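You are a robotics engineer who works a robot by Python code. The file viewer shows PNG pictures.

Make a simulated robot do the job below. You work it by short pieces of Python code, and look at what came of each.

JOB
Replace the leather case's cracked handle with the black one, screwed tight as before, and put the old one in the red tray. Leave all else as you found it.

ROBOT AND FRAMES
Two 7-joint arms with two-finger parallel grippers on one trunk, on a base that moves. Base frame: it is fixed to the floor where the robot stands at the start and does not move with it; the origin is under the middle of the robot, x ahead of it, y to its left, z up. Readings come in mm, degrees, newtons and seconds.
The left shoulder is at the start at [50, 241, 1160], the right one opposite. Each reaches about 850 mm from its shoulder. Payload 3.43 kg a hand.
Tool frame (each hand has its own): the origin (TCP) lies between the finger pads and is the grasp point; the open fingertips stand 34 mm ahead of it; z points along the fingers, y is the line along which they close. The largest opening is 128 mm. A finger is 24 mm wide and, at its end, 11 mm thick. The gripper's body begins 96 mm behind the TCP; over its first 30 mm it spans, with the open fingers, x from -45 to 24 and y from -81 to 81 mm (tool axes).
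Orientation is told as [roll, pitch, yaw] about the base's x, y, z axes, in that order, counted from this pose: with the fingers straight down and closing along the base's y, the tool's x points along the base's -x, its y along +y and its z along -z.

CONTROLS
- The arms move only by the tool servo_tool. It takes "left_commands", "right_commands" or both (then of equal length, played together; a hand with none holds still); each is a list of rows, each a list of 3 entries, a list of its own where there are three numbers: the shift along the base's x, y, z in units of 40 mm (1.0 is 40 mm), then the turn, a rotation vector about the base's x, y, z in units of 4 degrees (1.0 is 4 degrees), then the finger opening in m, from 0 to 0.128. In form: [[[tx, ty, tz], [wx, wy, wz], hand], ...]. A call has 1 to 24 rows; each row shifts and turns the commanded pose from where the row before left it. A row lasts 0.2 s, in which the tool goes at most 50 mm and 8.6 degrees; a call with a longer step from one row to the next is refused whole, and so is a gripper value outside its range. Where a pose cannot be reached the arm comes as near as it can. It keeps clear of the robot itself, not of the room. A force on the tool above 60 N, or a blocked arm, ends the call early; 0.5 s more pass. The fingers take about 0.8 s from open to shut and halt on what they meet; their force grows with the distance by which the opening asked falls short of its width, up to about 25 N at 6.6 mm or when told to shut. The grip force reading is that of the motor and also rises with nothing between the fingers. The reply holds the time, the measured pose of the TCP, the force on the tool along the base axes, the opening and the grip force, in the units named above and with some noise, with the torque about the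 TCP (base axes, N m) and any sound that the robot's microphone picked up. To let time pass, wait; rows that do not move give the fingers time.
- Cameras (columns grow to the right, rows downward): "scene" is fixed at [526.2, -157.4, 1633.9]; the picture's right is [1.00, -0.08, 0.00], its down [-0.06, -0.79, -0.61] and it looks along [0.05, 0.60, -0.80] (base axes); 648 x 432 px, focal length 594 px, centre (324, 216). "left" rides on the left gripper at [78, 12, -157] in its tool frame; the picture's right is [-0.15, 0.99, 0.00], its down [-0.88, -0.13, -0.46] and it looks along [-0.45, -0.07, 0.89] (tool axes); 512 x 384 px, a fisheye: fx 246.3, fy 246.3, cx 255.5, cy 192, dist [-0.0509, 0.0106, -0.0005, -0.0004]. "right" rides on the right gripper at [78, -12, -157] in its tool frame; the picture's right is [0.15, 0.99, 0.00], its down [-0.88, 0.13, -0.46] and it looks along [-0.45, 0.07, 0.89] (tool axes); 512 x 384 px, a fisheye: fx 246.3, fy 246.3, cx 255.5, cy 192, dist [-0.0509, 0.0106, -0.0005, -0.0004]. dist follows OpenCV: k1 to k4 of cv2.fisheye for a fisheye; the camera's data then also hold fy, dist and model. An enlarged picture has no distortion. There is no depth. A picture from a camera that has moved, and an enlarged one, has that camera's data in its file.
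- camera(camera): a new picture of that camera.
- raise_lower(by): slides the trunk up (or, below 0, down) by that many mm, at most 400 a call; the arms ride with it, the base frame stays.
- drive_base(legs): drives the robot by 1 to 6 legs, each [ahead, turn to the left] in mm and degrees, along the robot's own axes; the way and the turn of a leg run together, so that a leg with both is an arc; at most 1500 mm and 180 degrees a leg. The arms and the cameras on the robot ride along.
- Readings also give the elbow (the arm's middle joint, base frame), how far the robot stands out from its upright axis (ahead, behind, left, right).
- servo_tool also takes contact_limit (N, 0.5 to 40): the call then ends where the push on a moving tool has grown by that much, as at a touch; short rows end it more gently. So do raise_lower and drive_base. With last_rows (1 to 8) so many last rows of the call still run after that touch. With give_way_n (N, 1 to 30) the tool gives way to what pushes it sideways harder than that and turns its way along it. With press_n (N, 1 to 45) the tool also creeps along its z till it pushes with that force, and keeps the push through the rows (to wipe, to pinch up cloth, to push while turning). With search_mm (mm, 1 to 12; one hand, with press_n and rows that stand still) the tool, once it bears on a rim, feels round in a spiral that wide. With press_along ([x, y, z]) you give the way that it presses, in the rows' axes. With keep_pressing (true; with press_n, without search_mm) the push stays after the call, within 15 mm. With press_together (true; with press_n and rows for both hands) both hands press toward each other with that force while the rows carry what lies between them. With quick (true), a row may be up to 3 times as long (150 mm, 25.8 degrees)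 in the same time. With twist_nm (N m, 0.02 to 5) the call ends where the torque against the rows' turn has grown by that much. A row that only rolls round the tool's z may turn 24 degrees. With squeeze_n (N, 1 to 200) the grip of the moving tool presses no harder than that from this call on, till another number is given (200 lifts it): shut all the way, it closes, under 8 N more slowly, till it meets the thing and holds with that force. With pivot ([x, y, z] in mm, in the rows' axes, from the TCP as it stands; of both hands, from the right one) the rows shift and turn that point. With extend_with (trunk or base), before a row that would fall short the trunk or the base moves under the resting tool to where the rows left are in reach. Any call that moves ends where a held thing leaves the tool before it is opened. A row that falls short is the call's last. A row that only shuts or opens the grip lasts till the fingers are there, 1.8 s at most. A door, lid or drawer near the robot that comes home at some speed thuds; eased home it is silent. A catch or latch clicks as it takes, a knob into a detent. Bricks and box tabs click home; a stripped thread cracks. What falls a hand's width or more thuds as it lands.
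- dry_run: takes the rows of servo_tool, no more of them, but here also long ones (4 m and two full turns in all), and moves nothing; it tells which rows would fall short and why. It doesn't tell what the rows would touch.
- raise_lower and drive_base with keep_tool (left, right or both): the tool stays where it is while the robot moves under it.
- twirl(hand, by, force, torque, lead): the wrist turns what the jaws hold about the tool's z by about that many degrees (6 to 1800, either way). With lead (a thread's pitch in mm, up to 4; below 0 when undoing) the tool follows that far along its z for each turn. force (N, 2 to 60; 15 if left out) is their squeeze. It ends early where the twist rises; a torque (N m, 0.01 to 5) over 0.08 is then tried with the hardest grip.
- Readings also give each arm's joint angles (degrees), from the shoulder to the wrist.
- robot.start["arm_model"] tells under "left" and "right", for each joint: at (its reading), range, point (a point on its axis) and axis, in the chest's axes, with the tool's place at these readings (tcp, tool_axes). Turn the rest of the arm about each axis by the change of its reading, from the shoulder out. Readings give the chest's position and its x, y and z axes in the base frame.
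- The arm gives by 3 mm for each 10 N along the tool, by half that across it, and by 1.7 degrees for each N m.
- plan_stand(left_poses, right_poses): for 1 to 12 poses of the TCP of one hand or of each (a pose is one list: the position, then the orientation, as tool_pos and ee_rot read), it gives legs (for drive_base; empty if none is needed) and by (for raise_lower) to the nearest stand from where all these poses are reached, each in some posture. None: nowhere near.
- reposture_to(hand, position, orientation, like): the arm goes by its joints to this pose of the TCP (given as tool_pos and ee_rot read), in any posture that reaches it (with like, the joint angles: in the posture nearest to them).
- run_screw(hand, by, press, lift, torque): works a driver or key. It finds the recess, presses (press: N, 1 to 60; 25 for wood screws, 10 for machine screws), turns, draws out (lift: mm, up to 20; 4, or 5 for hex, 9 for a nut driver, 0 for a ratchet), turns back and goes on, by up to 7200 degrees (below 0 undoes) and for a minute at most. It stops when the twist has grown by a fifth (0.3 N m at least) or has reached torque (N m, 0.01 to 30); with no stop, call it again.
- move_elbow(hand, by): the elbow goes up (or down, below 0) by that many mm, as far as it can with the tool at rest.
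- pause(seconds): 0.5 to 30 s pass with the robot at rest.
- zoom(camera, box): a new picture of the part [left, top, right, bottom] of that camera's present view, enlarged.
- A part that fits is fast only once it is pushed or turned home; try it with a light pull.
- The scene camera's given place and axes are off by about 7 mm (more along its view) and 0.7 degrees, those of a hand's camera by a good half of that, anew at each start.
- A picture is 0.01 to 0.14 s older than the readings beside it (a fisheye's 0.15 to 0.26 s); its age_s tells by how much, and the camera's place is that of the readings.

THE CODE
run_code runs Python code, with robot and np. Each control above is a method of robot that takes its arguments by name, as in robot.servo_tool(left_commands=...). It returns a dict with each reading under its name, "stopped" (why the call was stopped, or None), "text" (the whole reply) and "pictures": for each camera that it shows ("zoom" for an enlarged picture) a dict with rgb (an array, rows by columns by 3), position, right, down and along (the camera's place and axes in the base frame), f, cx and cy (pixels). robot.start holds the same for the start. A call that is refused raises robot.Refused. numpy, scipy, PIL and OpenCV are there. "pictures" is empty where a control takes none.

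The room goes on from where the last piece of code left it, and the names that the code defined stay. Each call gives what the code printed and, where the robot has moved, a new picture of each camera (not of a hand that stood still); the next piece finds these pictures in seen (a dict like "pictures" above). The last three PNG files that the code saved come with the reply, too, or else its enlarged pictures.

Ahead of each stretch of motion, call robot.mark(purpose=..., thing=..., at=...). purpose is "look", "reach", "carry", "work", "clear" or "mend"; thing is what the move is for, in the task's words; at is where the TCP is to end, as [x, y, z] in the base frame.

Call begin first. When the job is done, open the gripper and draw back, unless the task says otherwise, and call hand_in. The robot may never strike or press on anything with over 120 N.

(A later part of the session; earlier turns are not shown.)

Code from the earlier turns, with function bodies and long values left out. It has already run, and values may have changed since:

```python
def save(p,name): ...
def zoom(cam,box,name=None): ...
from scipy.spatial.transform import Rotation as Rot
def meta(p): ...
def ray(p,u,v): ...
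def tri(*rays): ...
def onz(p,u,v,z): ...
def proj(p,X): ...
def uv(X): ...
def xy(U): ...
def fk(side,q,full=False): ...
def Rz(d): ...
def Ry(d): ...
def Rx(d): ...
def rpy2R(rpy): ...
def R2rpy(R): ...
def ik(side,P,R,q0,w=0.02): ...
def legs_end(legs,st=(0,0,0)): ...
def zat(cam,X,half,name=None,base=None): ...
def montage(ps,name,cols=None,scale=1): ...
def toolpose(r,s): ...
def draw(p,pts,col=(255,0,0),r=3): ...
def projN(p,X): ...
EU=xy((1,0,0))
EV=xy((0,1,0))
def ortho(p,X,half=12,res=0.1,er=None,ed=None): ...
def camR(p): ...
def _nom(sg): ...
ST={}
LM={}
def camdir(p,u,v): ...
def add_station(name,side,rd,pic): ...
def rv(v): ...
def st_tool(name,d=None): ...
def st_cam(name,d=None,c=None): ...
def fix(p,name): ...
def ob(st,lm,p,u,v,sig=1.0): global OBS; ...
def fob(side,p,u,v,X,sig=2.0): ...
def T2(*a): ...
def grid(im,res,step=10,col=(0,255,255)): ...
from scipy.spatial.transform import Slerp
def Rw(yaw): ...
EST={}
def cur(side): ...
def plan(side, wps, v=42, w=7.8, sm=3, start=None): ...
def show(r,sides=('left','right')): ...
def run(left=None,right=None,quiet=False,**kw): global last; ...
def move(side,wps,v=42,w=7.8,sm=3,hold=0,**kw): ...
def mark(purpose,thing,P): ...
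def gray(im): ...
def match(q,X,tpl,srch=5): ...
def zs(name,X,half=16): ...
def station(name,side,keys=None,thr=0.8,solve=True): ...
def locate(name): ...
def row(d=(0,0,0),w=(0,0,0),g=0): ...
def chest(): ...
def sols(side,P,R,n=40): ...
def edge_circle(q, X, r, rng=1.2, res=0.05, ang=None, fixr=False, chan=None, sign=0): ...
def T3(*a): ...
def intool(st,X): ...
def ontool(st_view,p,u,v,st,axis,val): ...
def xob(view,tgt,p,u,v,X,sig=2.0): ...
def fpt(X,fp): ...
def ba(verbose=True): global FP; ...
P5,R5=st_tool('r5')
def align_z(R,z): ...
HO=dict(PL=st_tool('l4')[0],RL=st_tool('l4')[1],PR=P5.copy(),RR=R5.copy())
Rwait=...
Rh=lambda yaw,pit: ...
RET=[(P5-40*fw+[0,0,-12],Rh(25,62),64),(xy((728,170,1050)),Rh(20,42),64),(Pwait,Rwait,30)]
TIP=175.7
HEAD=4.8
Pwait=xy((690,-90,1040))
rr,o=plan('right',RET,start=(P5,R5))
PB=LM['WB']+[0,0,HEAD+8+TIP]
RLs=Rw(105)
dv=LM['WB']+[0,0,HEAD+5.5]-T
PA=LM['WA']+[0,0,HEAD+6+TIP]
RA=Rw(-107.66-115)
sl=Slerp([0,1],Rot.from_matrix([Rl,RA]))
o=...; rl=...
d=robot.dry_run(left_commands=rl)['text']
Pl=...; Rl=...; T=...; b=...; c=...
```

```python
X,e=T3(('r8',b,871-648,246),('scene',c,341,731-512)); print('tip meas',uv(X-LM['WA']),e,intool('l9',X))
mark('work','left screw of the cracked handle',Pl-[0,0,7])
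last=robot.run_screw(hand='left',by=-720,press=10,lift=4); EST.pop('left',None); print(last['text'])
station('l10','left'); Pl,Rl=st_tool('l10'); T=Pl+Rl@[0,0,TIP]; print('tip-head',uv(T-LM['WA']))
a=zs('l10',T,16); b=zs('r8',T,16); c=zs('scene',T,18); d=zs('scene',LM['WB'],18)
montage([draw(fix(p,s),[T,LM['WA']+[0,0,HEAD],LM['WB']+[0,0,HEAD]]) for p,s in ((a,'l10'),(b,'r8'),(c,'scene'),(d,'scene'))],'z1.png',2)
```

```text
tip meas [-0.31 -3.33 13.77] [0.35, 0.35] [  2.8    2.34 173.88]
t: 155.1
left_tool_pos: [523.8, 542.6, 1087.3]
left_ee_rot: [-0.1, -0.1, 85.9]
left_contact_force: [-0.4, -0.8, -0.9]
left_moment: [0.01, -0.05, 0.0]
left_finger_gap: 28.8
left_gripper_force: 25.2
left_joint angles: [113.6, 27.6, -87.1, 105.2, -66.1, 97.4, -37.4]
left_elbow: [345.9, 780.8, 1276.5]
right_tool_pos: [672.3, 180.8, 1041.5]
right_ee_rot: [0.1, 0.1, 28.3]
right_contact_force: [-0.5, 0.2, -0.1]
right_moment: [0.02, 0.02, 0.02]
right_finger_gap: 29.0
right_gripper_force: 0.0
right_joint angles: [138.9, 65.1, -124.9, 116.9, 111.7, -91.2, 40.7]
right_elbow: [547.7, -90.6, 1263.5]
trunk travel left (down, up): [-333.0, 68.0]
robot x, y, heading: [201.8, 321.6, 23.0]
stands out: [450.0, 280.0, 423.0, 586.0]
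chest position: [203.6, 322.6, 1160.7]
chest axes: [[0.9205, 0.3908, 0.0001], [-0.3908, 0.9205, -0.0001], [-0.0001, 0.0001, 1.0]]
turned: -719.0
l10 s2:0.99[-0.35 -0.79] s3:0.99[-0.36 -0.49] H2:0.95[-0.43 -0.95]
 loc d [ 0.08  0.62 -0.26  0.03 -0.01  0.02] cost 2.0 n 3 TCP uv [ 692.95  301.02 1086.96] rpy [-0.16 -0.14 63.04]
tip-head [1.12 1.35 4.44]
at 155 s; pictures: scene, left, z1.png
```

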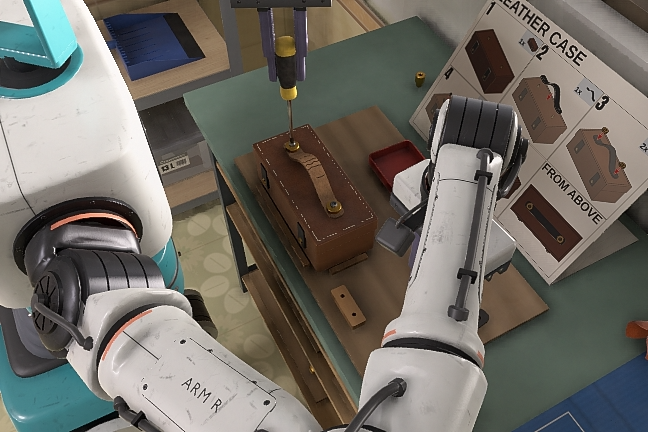

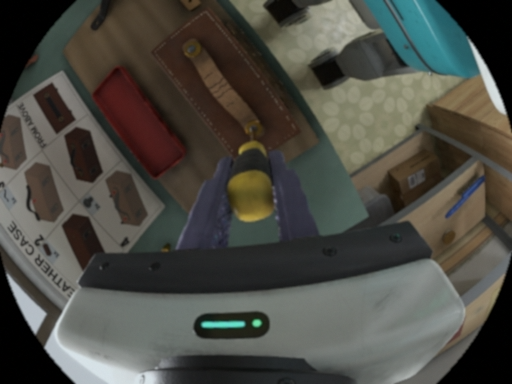

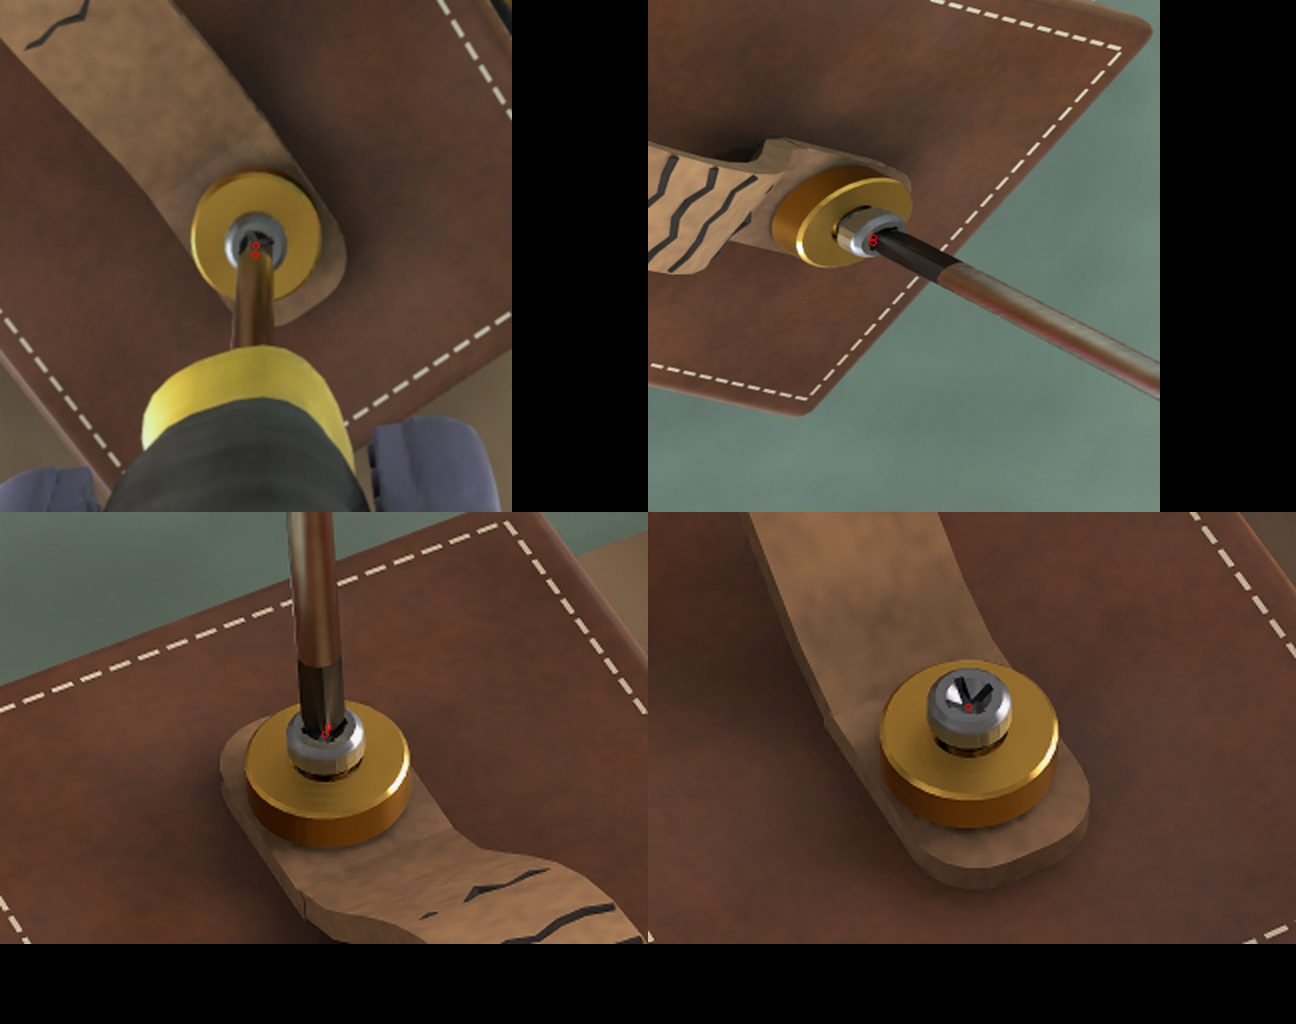

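```python
Ppark=xy((665,545,1095)); Rpark=Rw(15)
rl,o=plan('left',[(Pl+[0,0,22],None,0,11),(Ppark,Rpark,0)])
ZW=LM['WB'][2]
PgB=LM['WB']+[0,0,1.5+34]; RG=Rw(90)
rr,o=plan('right',[(PgB+[0,0,45]-10*EV,RG,22),(PgB+[0,0,12],RG,22,16)],start=st_tool('r8'))
rr=[row(g=30)]*2+rr
n=max(len(rl),len(rr)); d=robot.dry_run(left_commands=rl+[row(g=0)]*(n-len(rl)),right_commands=rr+[row(g=22)]*(n-len(rr)))['text']; print(len(rl),len(rr),d)
CNT=[20]
def st(side,**kw):
    CNT[0]+=1; n=side[0]+str(CNT[0]); station(n,side,**kw); return n
def tipc(n):
    P,R=st_tool(n); return P+R@[0,0,34]
if 'every row' in d:
    mark('reach','right screw of the cracked handle',PgB)
    run(left=rl,right=rr)
    LP=st('left'); n=st('right'); print('tips-washer',uv(tipc(n)-LM['WB']))
    a=zs(n,LM['WB'],30); b=zs(LP,LM['WB'],16); c=zs('scene',LM['WB'],18)
    montage([draw(fix(p,s),[tipc(n),LM['WB']+[0,0,HEAD+2.5]]) for p,s in ((a,n),(b,LP),(c,'scene'))],'z1.png',2)
```

```text
11 18 every row is in reach
t 159.1 stopped: None
  left uv [ 664.07  547.44 1094.5 ] rot [-0.1, 0.4, 38.0] F [-0.5, 0.2, -0.5] M [-0.02, 0.01, -0.02] gap 28.8 24.9 q [110.0, 69.6, -79.9, 115.3, -69.7, 112.8, -114.5]
  right uv [693.88 154.29 952.2 ] rot [-0.1, -0.2, 112.7] F [-0.7, -0.1, 0.3] M [-0.01, -0.01, -0.02] gap 23.1 0.2 q [114.8, 23.7, -111.9, 111.8, 107.7, -71.7, -8.8]
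l21 s1:0.91[-0.68 -2.95] s2:0.91[-0.26 -2.69] s3:0.99[-0.66 -1.79] s4:0.93[-0.49 -2.17] K1:0.99[-0.66 -3.14] H2:0.88[-0.52 -2.57]
 loc d [ 0.04  1.38 -0.64  0.07 -0.02  0.01] cost 14.6 n 6 TCP uv [ 665.58  548.33 1094.  ] rpy [-0.04  0.31 15.16]
r22 s1:0.99[ 0.2  -0.42] s2:0.97[-0.55 -0.47] K1:0.99[0.47 0.51] K2:0.98[0.43 0.25]
 loc d [ 0.15  0.27  1.69 -0.12  0.03 -0.03] cost 20.6 n 4 TCP uv [693.65 154.63 954.3 ] rpy [-0.01 -0.13 89.79]
tips-washer [ 0.48  1.31 13.44]
at 159 s; pictures: scene, right, left, z1.png
```

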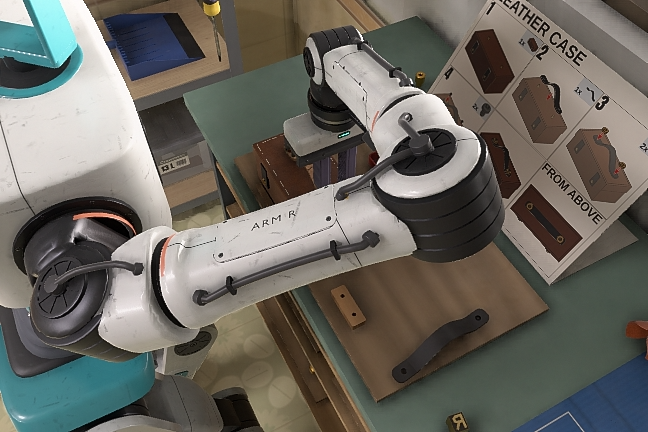

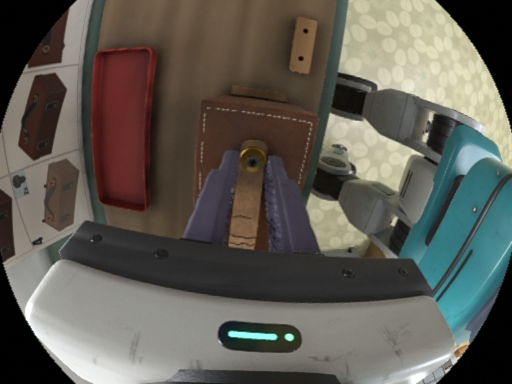

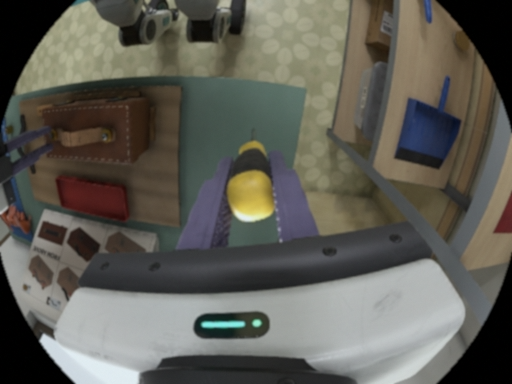

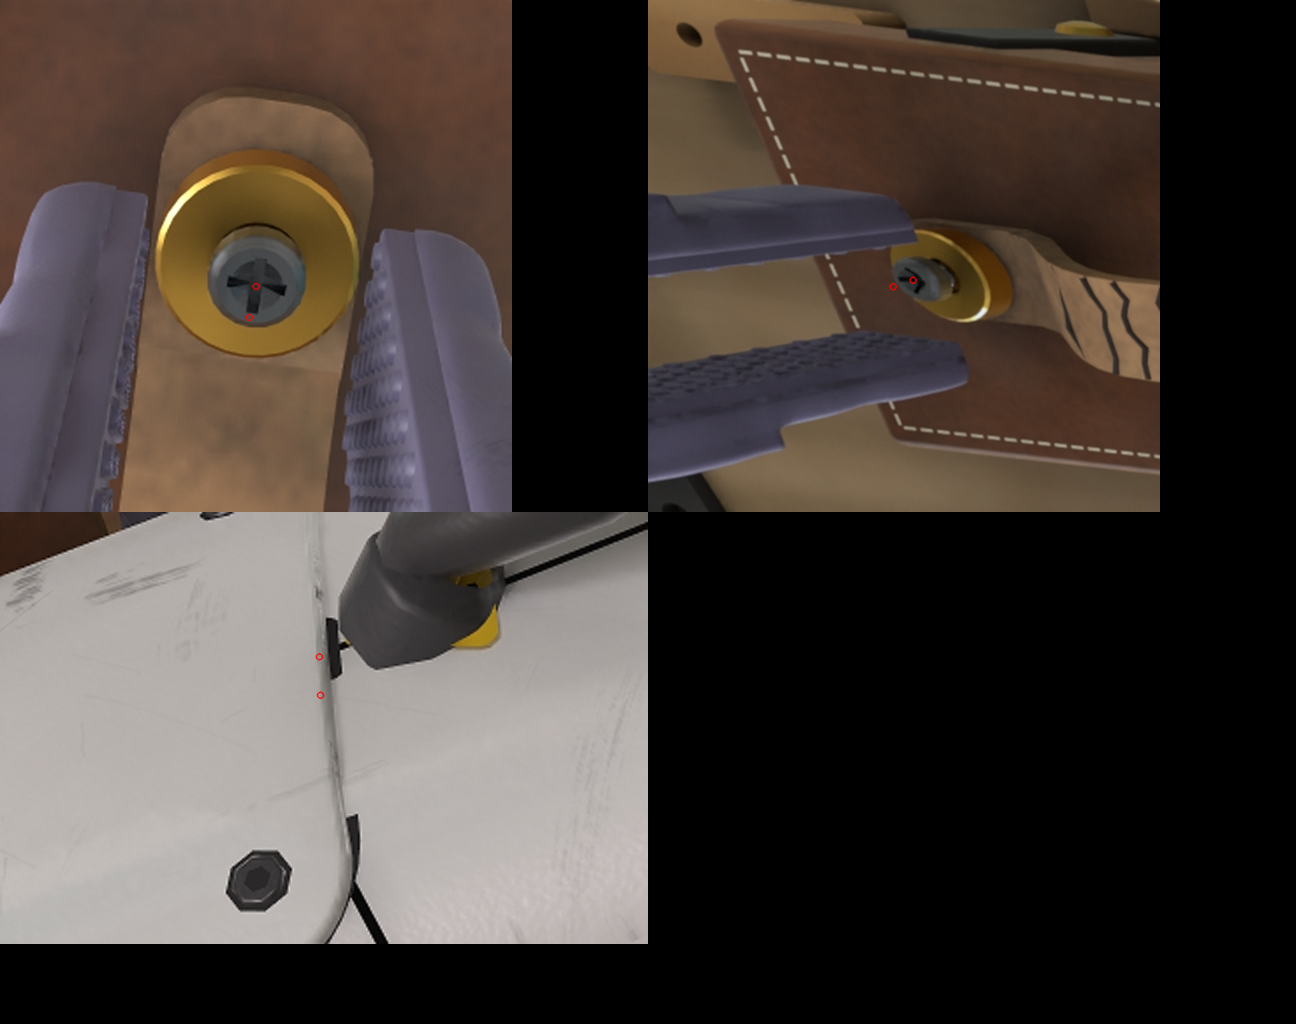

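```python
xob(LP,n,b,268,240,(-12,11.55,34)); xob(LP,n,b,311,345,(-12,-11.55,34))
fob('right',a,147.5,195,(12,-11.55,34)); fob('right',a,383,229,(12,11.55,34))
q=fix(a,n); X,r_,e=edge_circle(q,LM['WB'],11.3); print(uv(X),r_,e); ob(n,'WB',a,*proj(q,X),2)
import time; t_=time.time(); ba(); print(time.time()-t_)
locate(n); print('tips-washer',uv(tipc(n)-LM['WB']))
for s in ST:
    if np.any(ST[s]['d']): print(s,uv(st_tool(s)[0]).round(0),'tool-reading err',uv(ST[s]['Pr']-st_tool(s)[0]),'cam err',uv(ST[s]['Pc']-st_tool(s)[0]))
```

```text
[693.01 153.21 906.85] 11.338878449457715 0.07619067265783919
cost 174.8 dof 203 FP [ 1.   -0.06 -0.15] [0.08 0.07 0.26]
left [-2.46  1.64 -4.21  0.12 -0.17 -0.35] +- [0.22 0.2  0.38 0.04 0.04 0.04]
right [-3.89  3.46 -0.57 -0.09 -0.03 -0.04] +- [0.24 0.19 0.37 0.05 0.06 0.05]
scene [-4.89  3.82 -2.37 -0.33  0.32 -0.48] +- [1.7  1.29 1.34 0.1  0.09 0.07]
H1 [675.19 -96.11 815.23] +- [0.36 0.37 0.55]
H2 [820.32 -76.55 815.18] +- [0.4  0.36 0.55]
K1 [654.06  12.88 822.8 ] +- [0.26 0.28 0.48]
K2 [653.82  49.04 822.79] +- [0.25 0.26 0.48]
WA [692.6  300.   906.55] +- [0.23 0.23 0.43]
WB [693.32 153.6  906.59] +- [0.22 0.22 0.42]
s1 [645.76 113.33 896.23] +- [0.22 0.22 0.4 ]
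s2 [741.68 113.98 896.31] +- [0.22 0.21 0.41]
s3 [644.23 339.71 896.27] +- [0.21 0.21 0.41]
s4 [740.29 340.92 896.27] +- [0.23 0.23 0.42]
tip5 [802.23 253.66 946.82] +- [0.42 0.42 0.51]
l6 [ 0.51 -0.05  1.09 -0.    0.02 -0.04]
r8 [-0.65 -0.25 -0.99 -0.03  0.02  0.05]
l7 [ 0.45 -0.68  0.52  0.01  0.02 -0.01]
l8 [ 0.08 -0.52 -1.46 -0.01  0.03 -0.02]
l9 [-0.35 -0.82 -0.66 -0.02  0.01  0.06]
l10 [ 0.1   0.51  0.01 -0.01 -0.03  0.03]
l21 [-0.08  1.24 -0.59  0.05 -0.    0.01]
r22 [ 0.29  0.43  2.01 -0.05  0.01 -0.02]
0.5867328643798828
 loc d [ 0.27  0.48  1.75 -0.08  0.   -0.02] cost 15.0 n 5 TCP uv [693.84 154.77 954.36] rpy [-0.05 -0.15 89.8 ]
tips-washer [ 0.55  1.26 13.77]
r0 [ 362.  -88. 1111.] tool-reading err [-0.65  0.32 -1.01] cam err [-0.44 -0.41  1.15]
l0 [ 398.  188. 1145.] tool-reading err [-0.2  -0.41 -0.3 ] cam err [ 1.98 -0.36  0.05]
r1 [ 680.  282. 1111.] tool-reading err [ 0.08 -0.39  1.4 ] cam err [-0.49 -0.57  0.5 ]
l1 [ 604.  549. 1144.] tool-reading err [-0.6  -1.26 -0.25] cam err [ 1.28 -0.22  0.35]
r2 [797. 143. 923.] tool-reading err [-0.28  0.86 -2.53] cam err [ 0.48 -0.66 -2.97]
r5 [ 781.  242. 1070.] tool-reading err [-0.53  0.31  0.47] cam err [-0.44  0.4   2.06]
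l2 [ 605.  549. 1144.] tool-reading err [-1.12 -0.91 -0.23] cam err [0.7  0.04 0.39]
l3 [ 743.  416. 1135.] tool-reading err [-0.82  1.02 -0.28] cam err [0.77 0.96 0.4 ]
l4 [ 801.  250. 1123.] tool-reading err [-0.18 -1.25 -1.31] cam err [1.22 1.3  0.94]
l5 [ 802.  251. 1122.] tool-reading err [-0.64 -0.    0.1 ] cam err [0.33 0.87 0.84]
l6 [ 694.  154. 1096.] tool-reading err [-0.58 -0.34 -1.6 ] cam err [-0.32  0.82 -0.57]
r8 [ 689.  -91. 1041.] tool-reading err [ 1.29 -0.75  0.58] cam err [0.1 0.7 1.4]
l7 [ 691.  154. 1093.] tool-reading err [-0.18  0.31 -0.38] cam err [-0.13  1.29 -0.66]
l8 [ 693.  155. 1091.] tool-reading err [0.54 0.59 0.66] cam err [-0.29  0.43  2.26]
l9 [ 693.  301. 1095.] tool-reading err [0.8  0.31 0.63] cam err [0.48 0.93 0.69]
l10 [ 693.  301. 1087.] tool-reading err [-0.82 -1.28  0.07] cam err [ 0.25  0.41 -0.1 ]
l21 [ 665.  548. 1094.] tool-reading err [-1.34 -0.81  0.45] cam err [ 0.54 -1.54  0.72]
r22 [694. 155. 954.] tool-reading err [ 0.04 -0.48 -2.16] cam err [-0.9  -0.2  -1.35]
at 159 s; pictures: none, as the robot has not moved
```

```python
def shift(side,d,g=None,v=8,sm=2,hold=0,**kw):
    P,R=cur(side); return move(side,[(P+np.array(d,float),None,g)],v=v,sm=sm,hold=hold,**kw)
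shift('right',LM['WB']+[0,0,1.8]-tipc(n),g=19)
n=st('right'); e=tipc(n)-LM['WB']; print('tips-washer',uv(e))
if np.linalg.norm(e[:2])<1.0 and 0.5<e[2]<3:
    mark('work','right screw of the cracked handle',cur('right')[0]+[0,0,5])
    last=robot.twirl(hand='right',by=-1800,force=15,lead=-1.0); EST.pop('right',None); print(last['text'])
    n=st('right'); print('tips-washer',uv(tipc(n)-LM['WB']))
a=zs(n,LM['WB'],30); b=zs(LP,LM['WB'],16)
montage([draw(fix(p,s),[tipc(n)]) for p,s in ((a,n),(b,LP))],'z1.png',2)
```

```text
t 160.2 stopped: None
  right uv [693.49 154.13 942.7 ] rot [-0.1, -0.1, 112.7] F [-0.2, 0.6, 1.8] M [-0.02, -0.02, -0.05] gap 18.9 0.3 q [113.7, 23.7, -112.7, 112.2, 106.2, -70.7, -8.3]
r23 s1:0.99[-1.69  0.65] s2:0.97[-0.86  0.61] K1:0.98[-1.49  0.05] K2:0.98[-1.46  0.26]
 loc d [ 1.22  0.08 -1.35  0.01 -0.01  0.02] cost 12.9 n 4 TCP uv [693.79 153.67 941.77] rpy [-0.02 -0.14 89.78]
tips-washer [0.49 0.15 1.18]
t: 173.0
left_tool_pos: [402.7, 760.6, 1094.4]
left_ee_rot: [-0.1, 0.4, 38.0]
left_contact_force: [-1.2, 0.6, -1.1]
left_moment: [0.01, 0.02, 0.01]
left_finger_gap: 28.8
left_gripper_force: 24.7
left_joint angles: [110.0, 69.6, -79.9, 115.3, -69.7, 112.8, -114.5]
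left_elbow: [151.4, 872.9, 1207.5]
right_tool_pos: [580.4, 408.8, 948.4]
right_ee_rot: [0.0, 0.1, -107.1]
right_contact_force: [0.1, 0.1, -0.6]
right_moment: [0.0, 0.03, 0.0]
right_finger_gap: 10.0
right_gripper_force: 14.2
right_joint angles: [93.6, 27.3, -89.7, 112.0, 93.7, -90.5, -145.2]
right_elbow: [654.7, 115.9, 1177.2]
trunk travel left (down, up): [-333.0, 68.0]
robot x, y, heading: [201.8, 321.6, 23.0]
stands out: [447.0, 280.0, 590.0, 420.0]
chest position: [203.7, 322.6, 1160.9]
chest axes: [[0.9205, 0.3908, -0.0001], [-0.3908, 0.9205, 0.0], [0.0, 0.0001, 1.0]]
fingers rolled: -320.0
strokes: 3
stopped: it has come off its thread and is still held
r24 s2:0.97[-0.98 -0.59] s3:0.97[-1.55  1.14] H2:0.94[-1.24 -0.5 ]
 loc d [ 0.9   0.34 -1.22 -0.06 -0.09  0.06] cost 14.1 n 3 TCP uv [693.76 153.31 947.09] rpy [   0.09    0.01 -130.  ]
tips-washer [ 0.48 -0.32  6.51]
at 173 s; pictures: scene, right, z1.png
```

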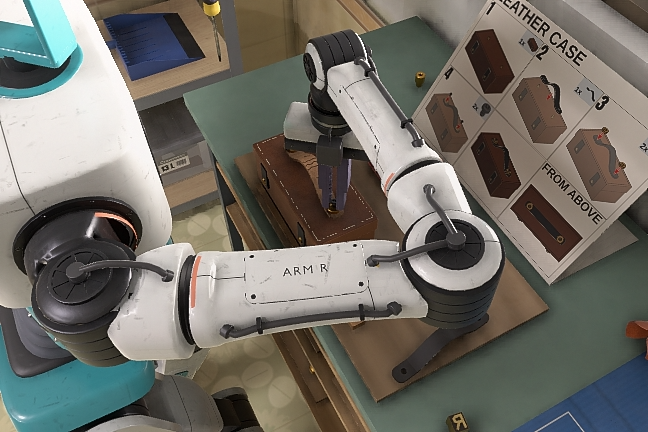

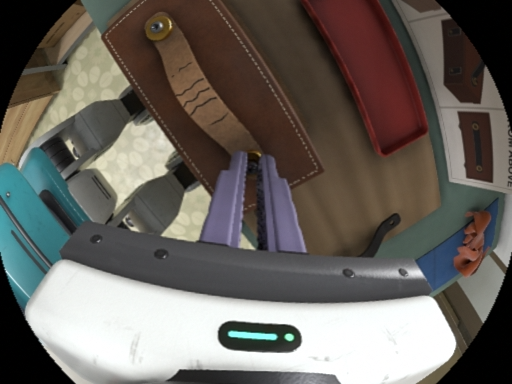

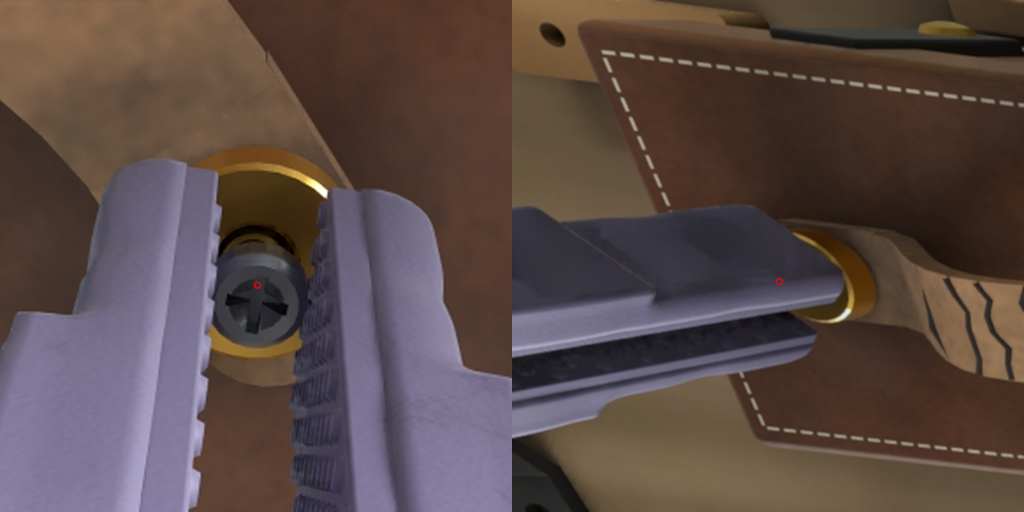

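```python
P,R=cur('right'); RK=Rw(170); F=np.array([0,0,34.])
wps=[(P+[0,0,22],None,0,11),(xy((662,55,925))+F,Slerp([0,1],Rot.from_matrix([R,RK]))(0.65).as_matrix(),0,35),(LM['K1']+[0,0,45]+F,RK,0,30),(LM['K1']+[0,0,18]+F,RK,0,15)]
mark('carry','right screw',LM['K1']+F)
move('right',wps,squeeze_n=15)
def look(X,half=30,extra=(),views=('scene',)):
    global n,a,b,c
    n=st('right'); print('tips-target',uv(tipc(n)-X))
    a=zs(n,tipc(n),half); ims=[draw(fix(a,n),[tipc(n),X]+list(extra))]
    b=c=None
    if 'left' in views: b=zs(LP,X,16); ims.append(draw(fix(b,LP),[tipc(n),X]+list(extra)))
    if 'scene' in views: c=zs('scene',(X+tipc(n))/2,18); ims.append(draw(fix(c,'scene'),[tipc(n),X]+list(extra)))
    montage(ims,'z1.png',2)
look(LM['K1'])
b=zs(LP,LM['WB'],16); c2=zs('scene',LM['WB'],18); montage([b,c2],'z2.png')
```

```text
t 176.2 stopped: None
  right uv [654.48  13.85 876.2 ] rot [0.0, -0.3, -166.9] F [-1.1, -0.5, -0.2] M [-0.03, 0.0, -0.01] gap 0.0 14.0 q [85.8, 56.3, -96.0, 129.3, 82.4, -84.2, -96.7]
r25 s1:0.99[-0.81  0.42] s2:0.97[0.01 0.42] K2:0.96[-0.39  0.14] H1:0.93[-0.3  -0.26]
 loc d [ 0.08  0.21 -0.7  -0.09 -0.03  0.01] cost 9.3 n 4 TCP uv [653.29  13.62 875.56] rpy [  0.05  -0.37 170.19]
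tips-target [-0.99  0.75 18.76]
at 176 s; pictures: scene, right, z1.png, z2.png
```

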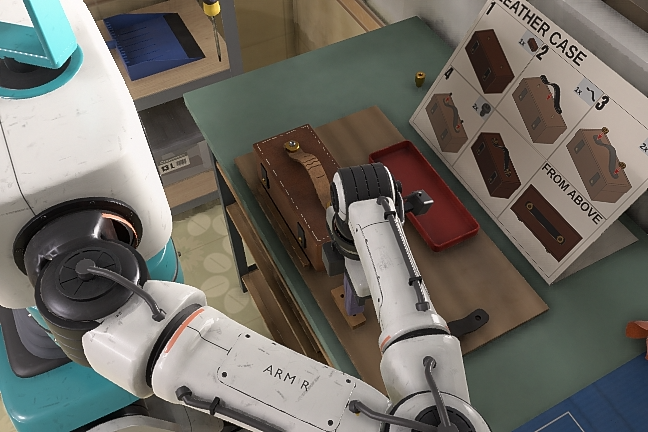

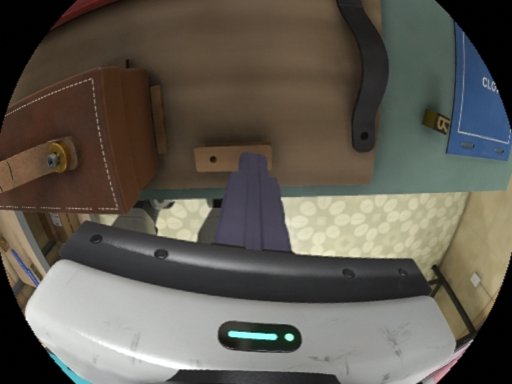

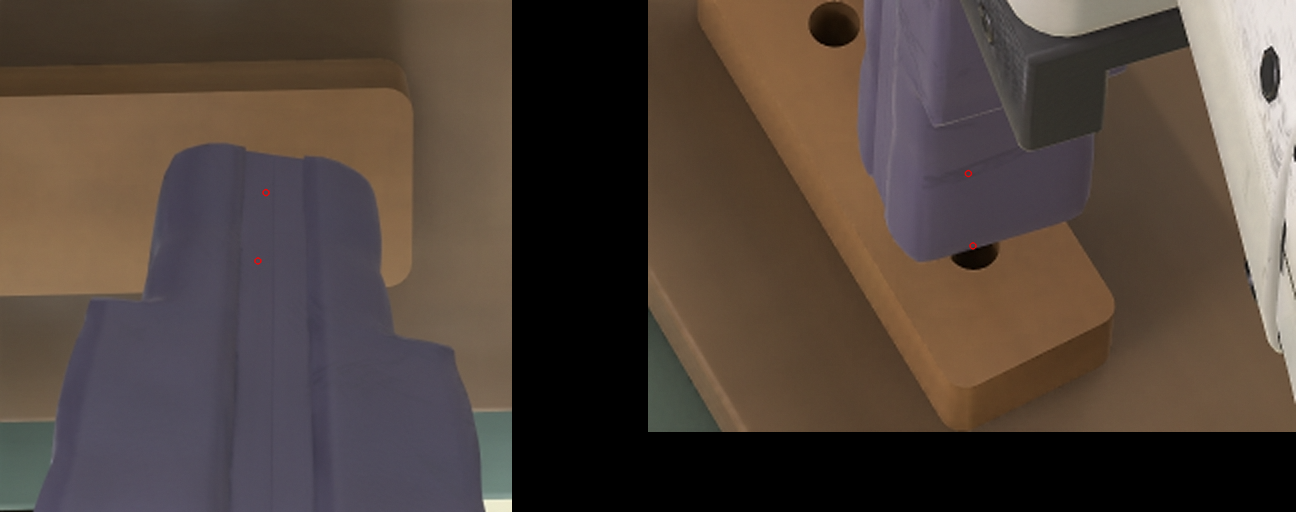

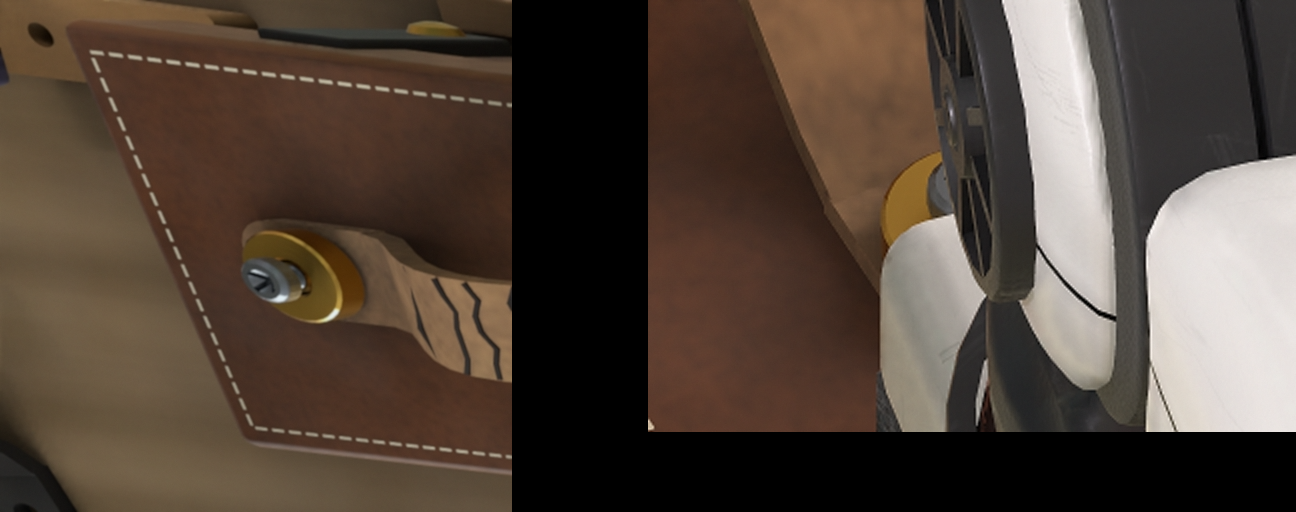

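```python
a1=zs(n,LM['WB']+[0,0,4],16); b1=zs(LP,LM['WB'],16)
montage([draw(fix(a1,n),[LM['WB']+[0,0,z] for z in (0,8.2)]),draw(fix(b1,LP),[LM['WB']+[0,0,z] for z in (0,8.2)])],'z1.png',scale=1.4)
print(last['text'])
```

```text
t: 176.2
left_tool_pos: [402.6, 760.6, 1094.4]
left_ee_rot: [-0.1, 0.4, 38.0]
left_contact_force: [0.4, 0.7, -1.4]
left_moment: [-0.03, -0.01, 0.01]
left_finger_gap: 28.8
left_gripper_force: 25.0
left_joint angles: [110.1, 69.6, -79.8, 115.2, -69.7, 112.8, -114.5]
left_elbow: [153.1, 870.8, 1209.6]
right_tool_pos: [598.9, 264.3, 876.2]
right_ee_rot: [0.0, -0.3, -166.9]
right_contact_force: [-1.1, -0.5, -0.2]
right_moment: [-0.03, 0.0, -0.01]
right_finger_gap: 0.0
right_gripper_force: 14.0
right_joint angles: [85.8, 56.3, -96.0, 129.3, 82.4, -84.2, -96.7]
right_elbow: [613.0, -34.3, 1143.6]
right joints allow a turn about the tool's z of: [270.0, -70.0]
trunk travel left (down, up): [-333.0, 68.0]
robot x, y, heading: [201.8, 321.6, 23.0]
stands out: [441.0, 280.0, 590.0, 549.0]
chest position: [203.6, 322.7, 1160.2]
chest axes: [[0.9205, 0.3908, -0.0001], [-0.3908, 0.9205, -0.0001], [0.0, 0.0001, 1.0]]
at 176 s; pictures: z1.png
```

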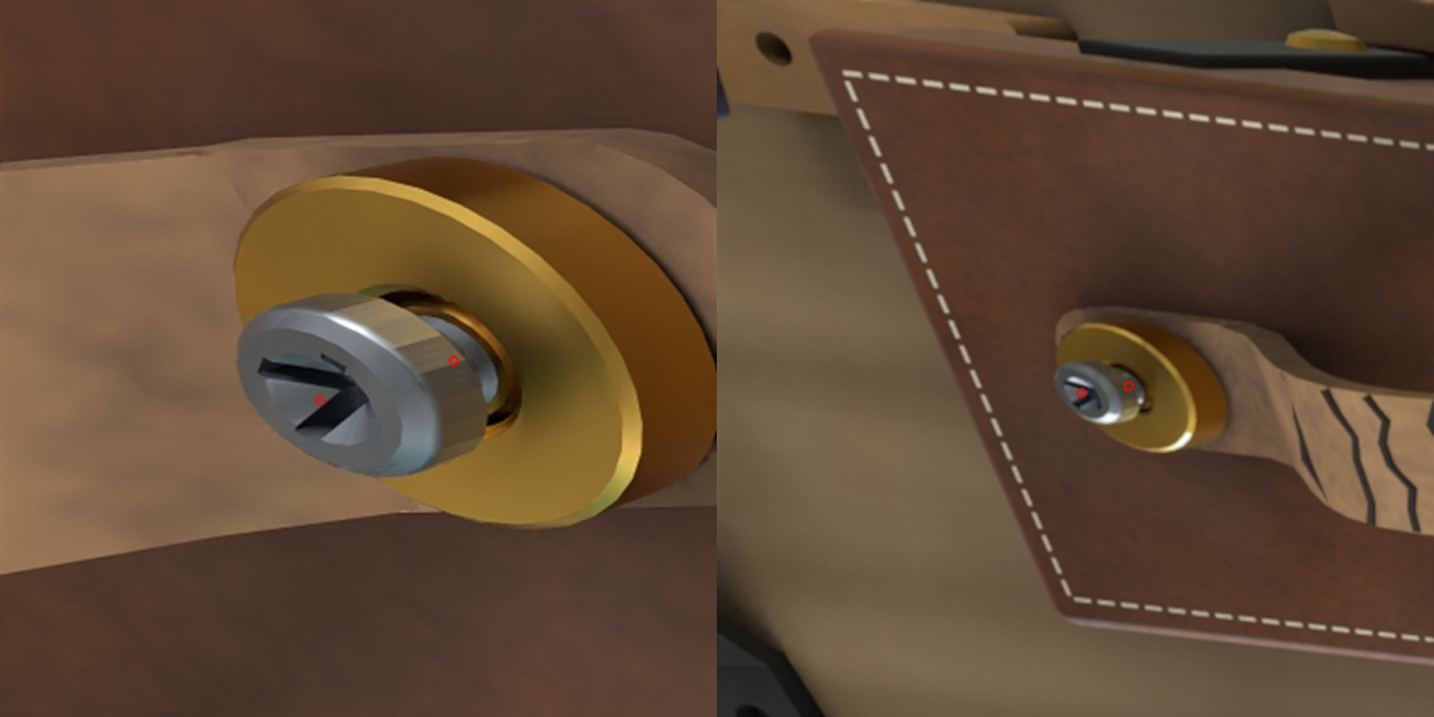

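```python
P,R=cur('right'); RK=Rw(150)
PgB=LM['WB']+[0,0,2.6]+F
mark('mend','right screw',PgB)
move('right',[(P+[0,0,55]+10*EV,None,12),(xy((668,70,935))+F,None,22),(PgB+[0,0,26],RK,22,35),(PgB+[0,0,8],RK,22,12)],squeeze_n=200)
n=st('right'); print(uv(tipc(n)-LM['WB']))
shift('right',LM['WB']+[0,0,2.8]-tipc(n))
n=st('right'); e=tipc(n)-LM['WB']; print(uv(e))
if np.linalg.norm(e[:2])<1.1:
    run(right=[row(g=0)])
    shift('right',[0,0,16],v=4,sm=1,contact_limit=6)
look(LM['WB'],views=('left','scene'))
```

```text
t 178.3 stopped: None
  right uv [694.03 153.36 952.4 ] rot [-0.1, 0.4, 172.8] F [-0.2, -1.3, 0.9] M [0.01, 0.01, 0.01] gap 20.3 0.1 q [95.5, 27.3, -91.1, 112.2, 94.7, -89.5, -65.2]
r26 s1:0.99[-0.92  0.16] s2:0.96[-0.92  0.11] s4:0.91[-0.84  0.39] K1:0.98[-0.72  0.59] K2:0.97[-0.71  0.52] H1:0.94[-0.84  0.81]
 loc d [ 0.88  0.27  0.15 -0.1  -0.02  0.03] cost 8.9 n 6 TCP uv [693.77 153.43 952.88] rpy [  0.     0.4  149.95]
[ 0.66 -0.29 12.29]
t 179.2 stopped: None
  right uv [694.85 153.78 942.8 ] rot [-0.1, 0.4, 172.9] F [0.5, 0.7, -0.4] M [0.0, -0.01, 0.01] gap 20.3 0.2 q [94.6, 27.3, -91.7, 112.4, 93.6, -88.9, -64.9]
r27 s1:0.99[ 0.34 -0.56] s2:0.96[ 0.08 -0.72] s4:0.90[ 0.43 -1.4 ] K1:0.98[ 0.18 -0.05] K2:0.97[ 0.25 -0.17] H1:0.94[-0.22  0.24]
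 loc d [-0.29  0.6   0.79 -0.04 -0.03  0.1 ] cost 9.5 n 6 TCP uv [693.26 153.56 943.66] rpy [ -0.04   0.36 150.09]
[ 0.14 -0.12  3.08]
t 179.7 stopped: None
  right uv [694.85 153.78 942.7 ] rot [-0.1, 0.4, 172.9] F [-0.13, -0.24, 0.09] M [0.06, -0.02, 0.0] gap 9.5 25.1 q [94.6, 27.3, -91.7, 112.4, 93.6, -88.8, -64.9]
t 180.7 stopped: stopped in row 3 (right hand): the force on the tool changed by as much as was asked; the commanded pose now lies on the row's line, as far along as the tool got
  right uv [695.08 153.79 942.9 ] rot [-0.1, 0.4, 172.9] F [-0.1, -0.6, -0.6] M [0.0, 0.03, 0.02] gap 9.5 24.9 q [94.6, 27.3, -91.6, 112.4, 93.5, -89.0, -64.9]
r28 s1:0.99[-0.29 -0.62] s2:0.96[-0.05 -0.81] s4:0.90[ 0.41 -0.63] K1:0.98[-0.08 -0.5 ] K2:0.97[-0.03 -0.48] H1:0.95[-0.4  -0.71]
 loc d [-0.28  0.61 -0.11 -0.02  0.01  0.09] cost 9.8 n 6 TCP uv [693.45 153.56 942.91] rpy [ -0.06   0.31 150.08]
tips-target [ 0.31 -0.1   2.33]
at 181 s; pictures: scene, right, z1.png
```

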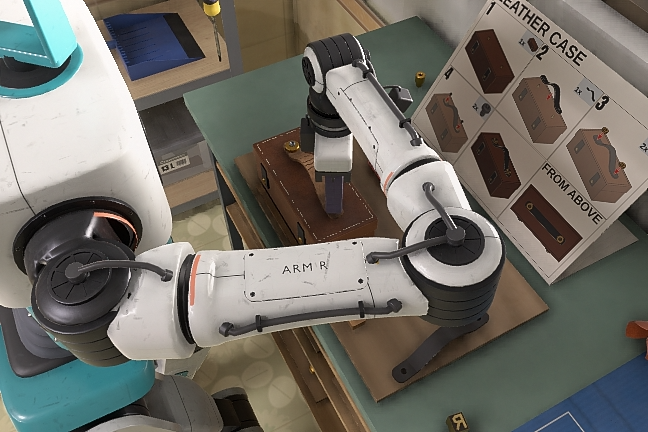

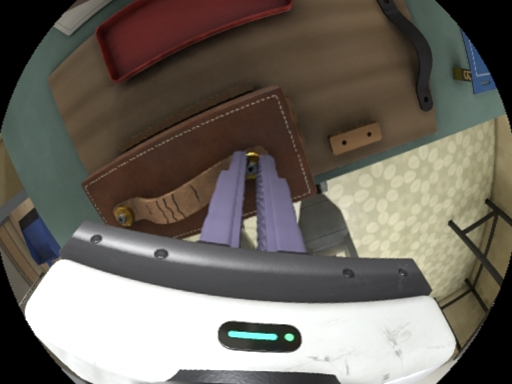

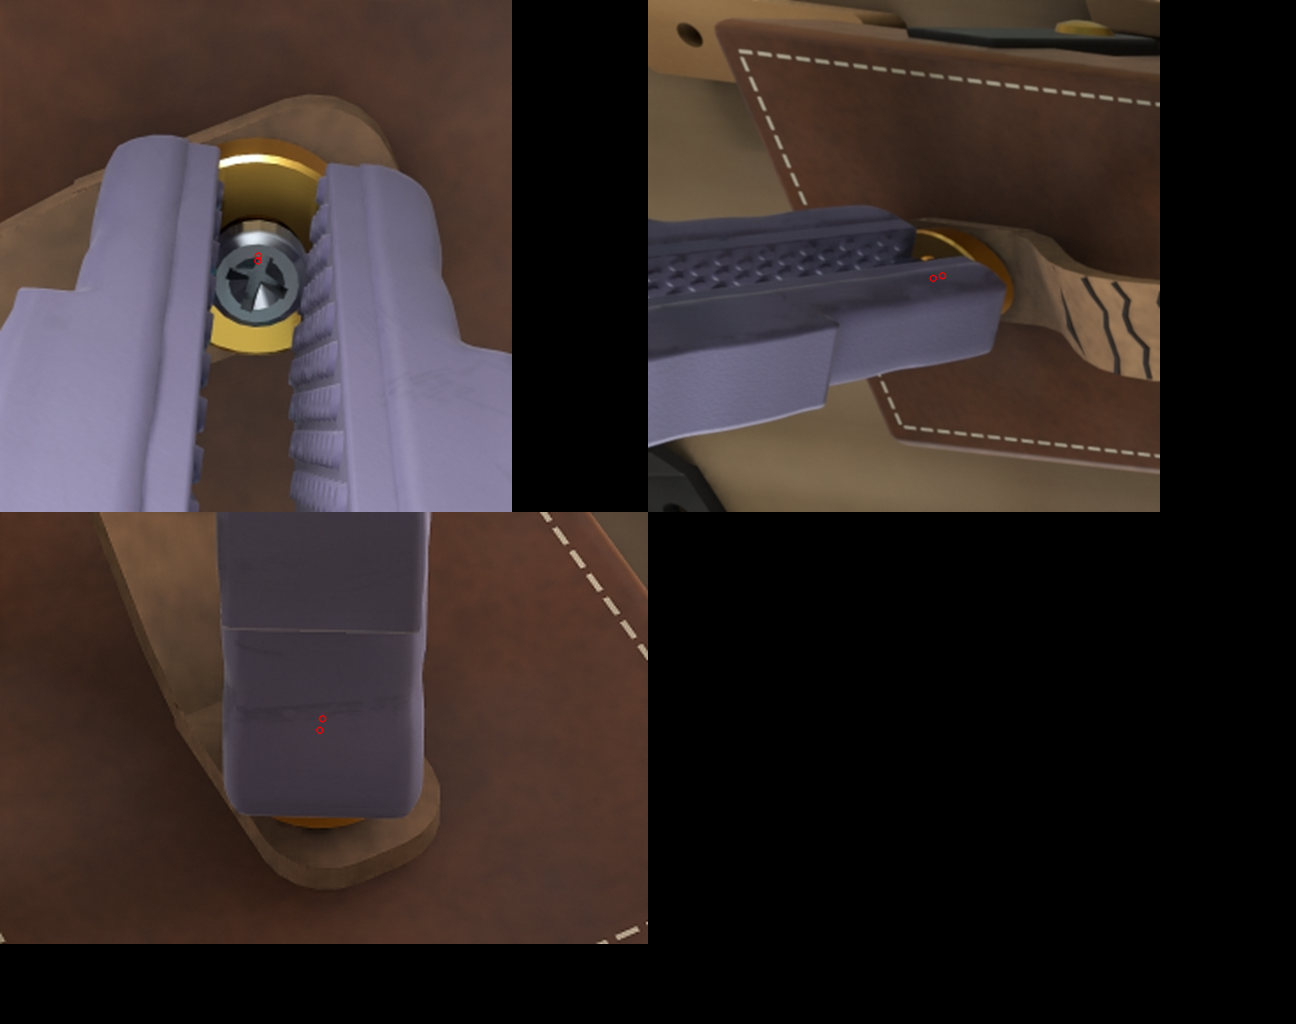

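```python
mark('work','right screw of the cracked handle',cur('right')[0]+[0,0,5])
last=robot.twirl(hand='right',by=-1800,force=25,lead=-1.0); EST.pop('right',None); show(last,['right']); print(last['text'].split('chest axes')[1])
look(LM['WB'],views=('left','scene'))
```

```text
t 191.3 stopped: it has come off its thread and is still held
  right uv [693.07 153.66 948.4 ] rot [0.2, 0.2, -107.4] F [0.4, -0.9, -0.1] M [0.0, 0.01, -0.01] gap 9.4 25.0 q [87.2, 27.0, -82.6, 112.1, 89.9, -96.6, -144.6]
: [[0.9205, 0.3908, -0.0001], [-0.3908, 0.9205, 0.0], [0.0, 0.0001, 1.0]]
fingers rolled: -260.0
strokes: 2
stopped: it has come off its thread and is still held
r29 s2:0.97[-0.99 -0.71] s3:0.98[-1.28  0.31] H2:0.93[-0.75 -0.47]
 loc d [ 0.73  0.63 -0.72 -0.05 -0.03  0.  ] cost 8.2 n 3 TCP uv [693.65 153.33 947.77] rpy [   0.22    0.08 -130.32]
tips-target [ 0.46 -0.32  7.19]
at 191 s; pictures: scene, right, z1.png
```

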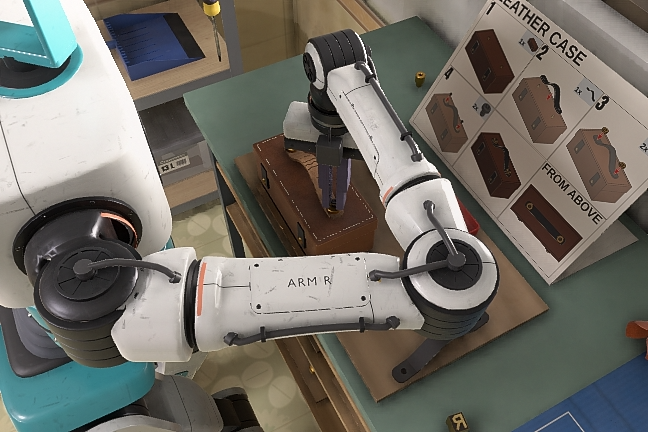

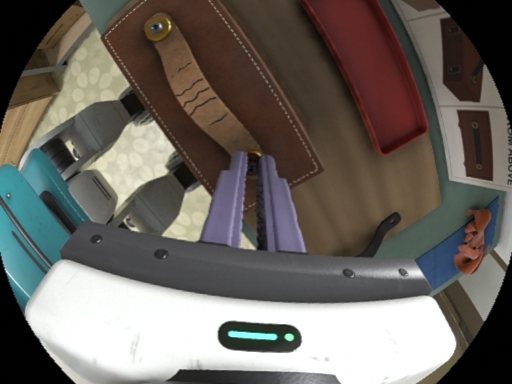

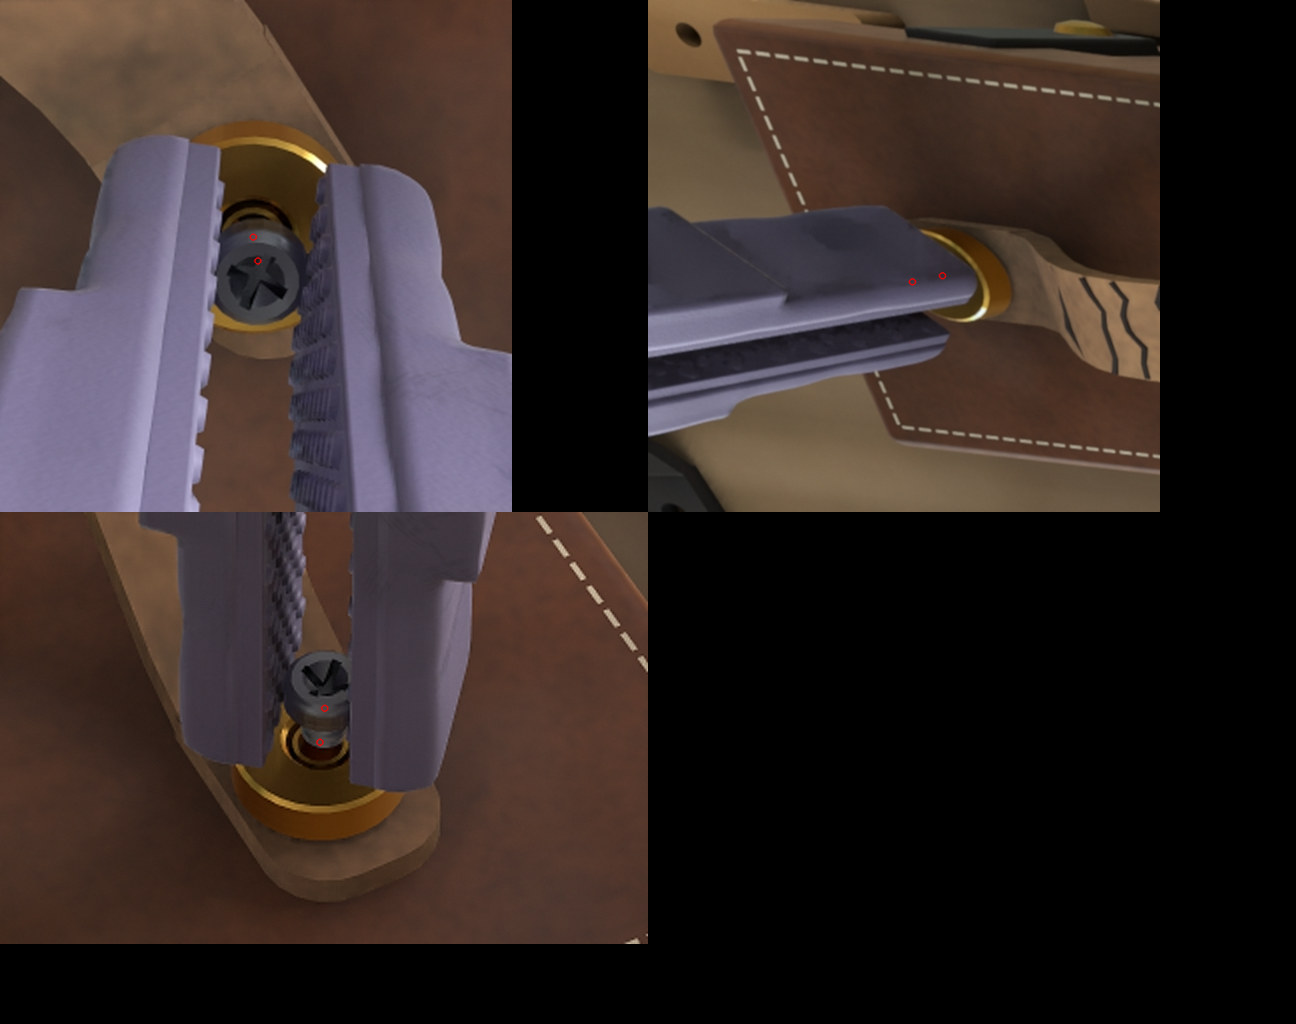

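```python
c1=zs('scene',LM['WB']+[0,0,6],10)
save({'rgb':draw(fix(c1,'scene'),[LM['WB']+[0,0,z] for z in (0,2,4,6,8,10,12)],r=2)},'z2.png')
print('head in tool',ontool(n,a,258,284,n,0,0),ontool(n,a,258,284,n,2,28.6))
P,R=cur('right')
mark('carry','right screw',LM['K1']+F)
run(right=[row(g=0)]*2)
if last['right_finger_gap']>8:
    EST['right']=(P,R); RK=Rw(-120)
    wps=[(P+[0,0,16],None,0,11),(xy((662,55,925))+F,RK,0,35),(LM['K1']+[0,0,45]+F,RK,0,30),(LM['K1']+[0,0,12]+F,RK,0,15)]
    move('right',wps)
look(LM['K1'])
```

```text
head in tool [ 0.    0.08 27.46] [-0.46  0.13 28.6 ]
t 191.7 stopped: None
  right uv [692.98 153.69 948.3 ] rot [0.2, 0.2, -107.4] F [-0.07, 0.22, -0.19] M [0.02, 0.04, 0.03] gap 9.4 25.0 q [87.2, 27.0, -82.6, 112.1, 89.9, -96.6, -144.6]
t 194.2 stopped: None
  right uv [653.17  12.01 869.8 ] rot [-0.1, 0.2, -97.3] F [0.2, -0.2, -0.1] M [-0.01, 0.01, -0.01] gap 9.4 24.5 q [76.0, 57.1, -86.5, 129.5, 78.9, -88.2, -167.4]
r30 s1:0.98[ 0.48 -0.73] K2:0.98[0.48 0.36] H2:0.96[-1.36  1.44]
 loc d [-0.06  0.15  2.11 -0.07  0.01 -0.01] cost 23.0 n 3 TCP uv [652.81  11.5  872.52] rpy [  -0.05    0.1  -120.23]
tips-target [-1.25 -1.31 15.72]
at 194 s; pictures: scene, right, z2.png, z1.png
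```

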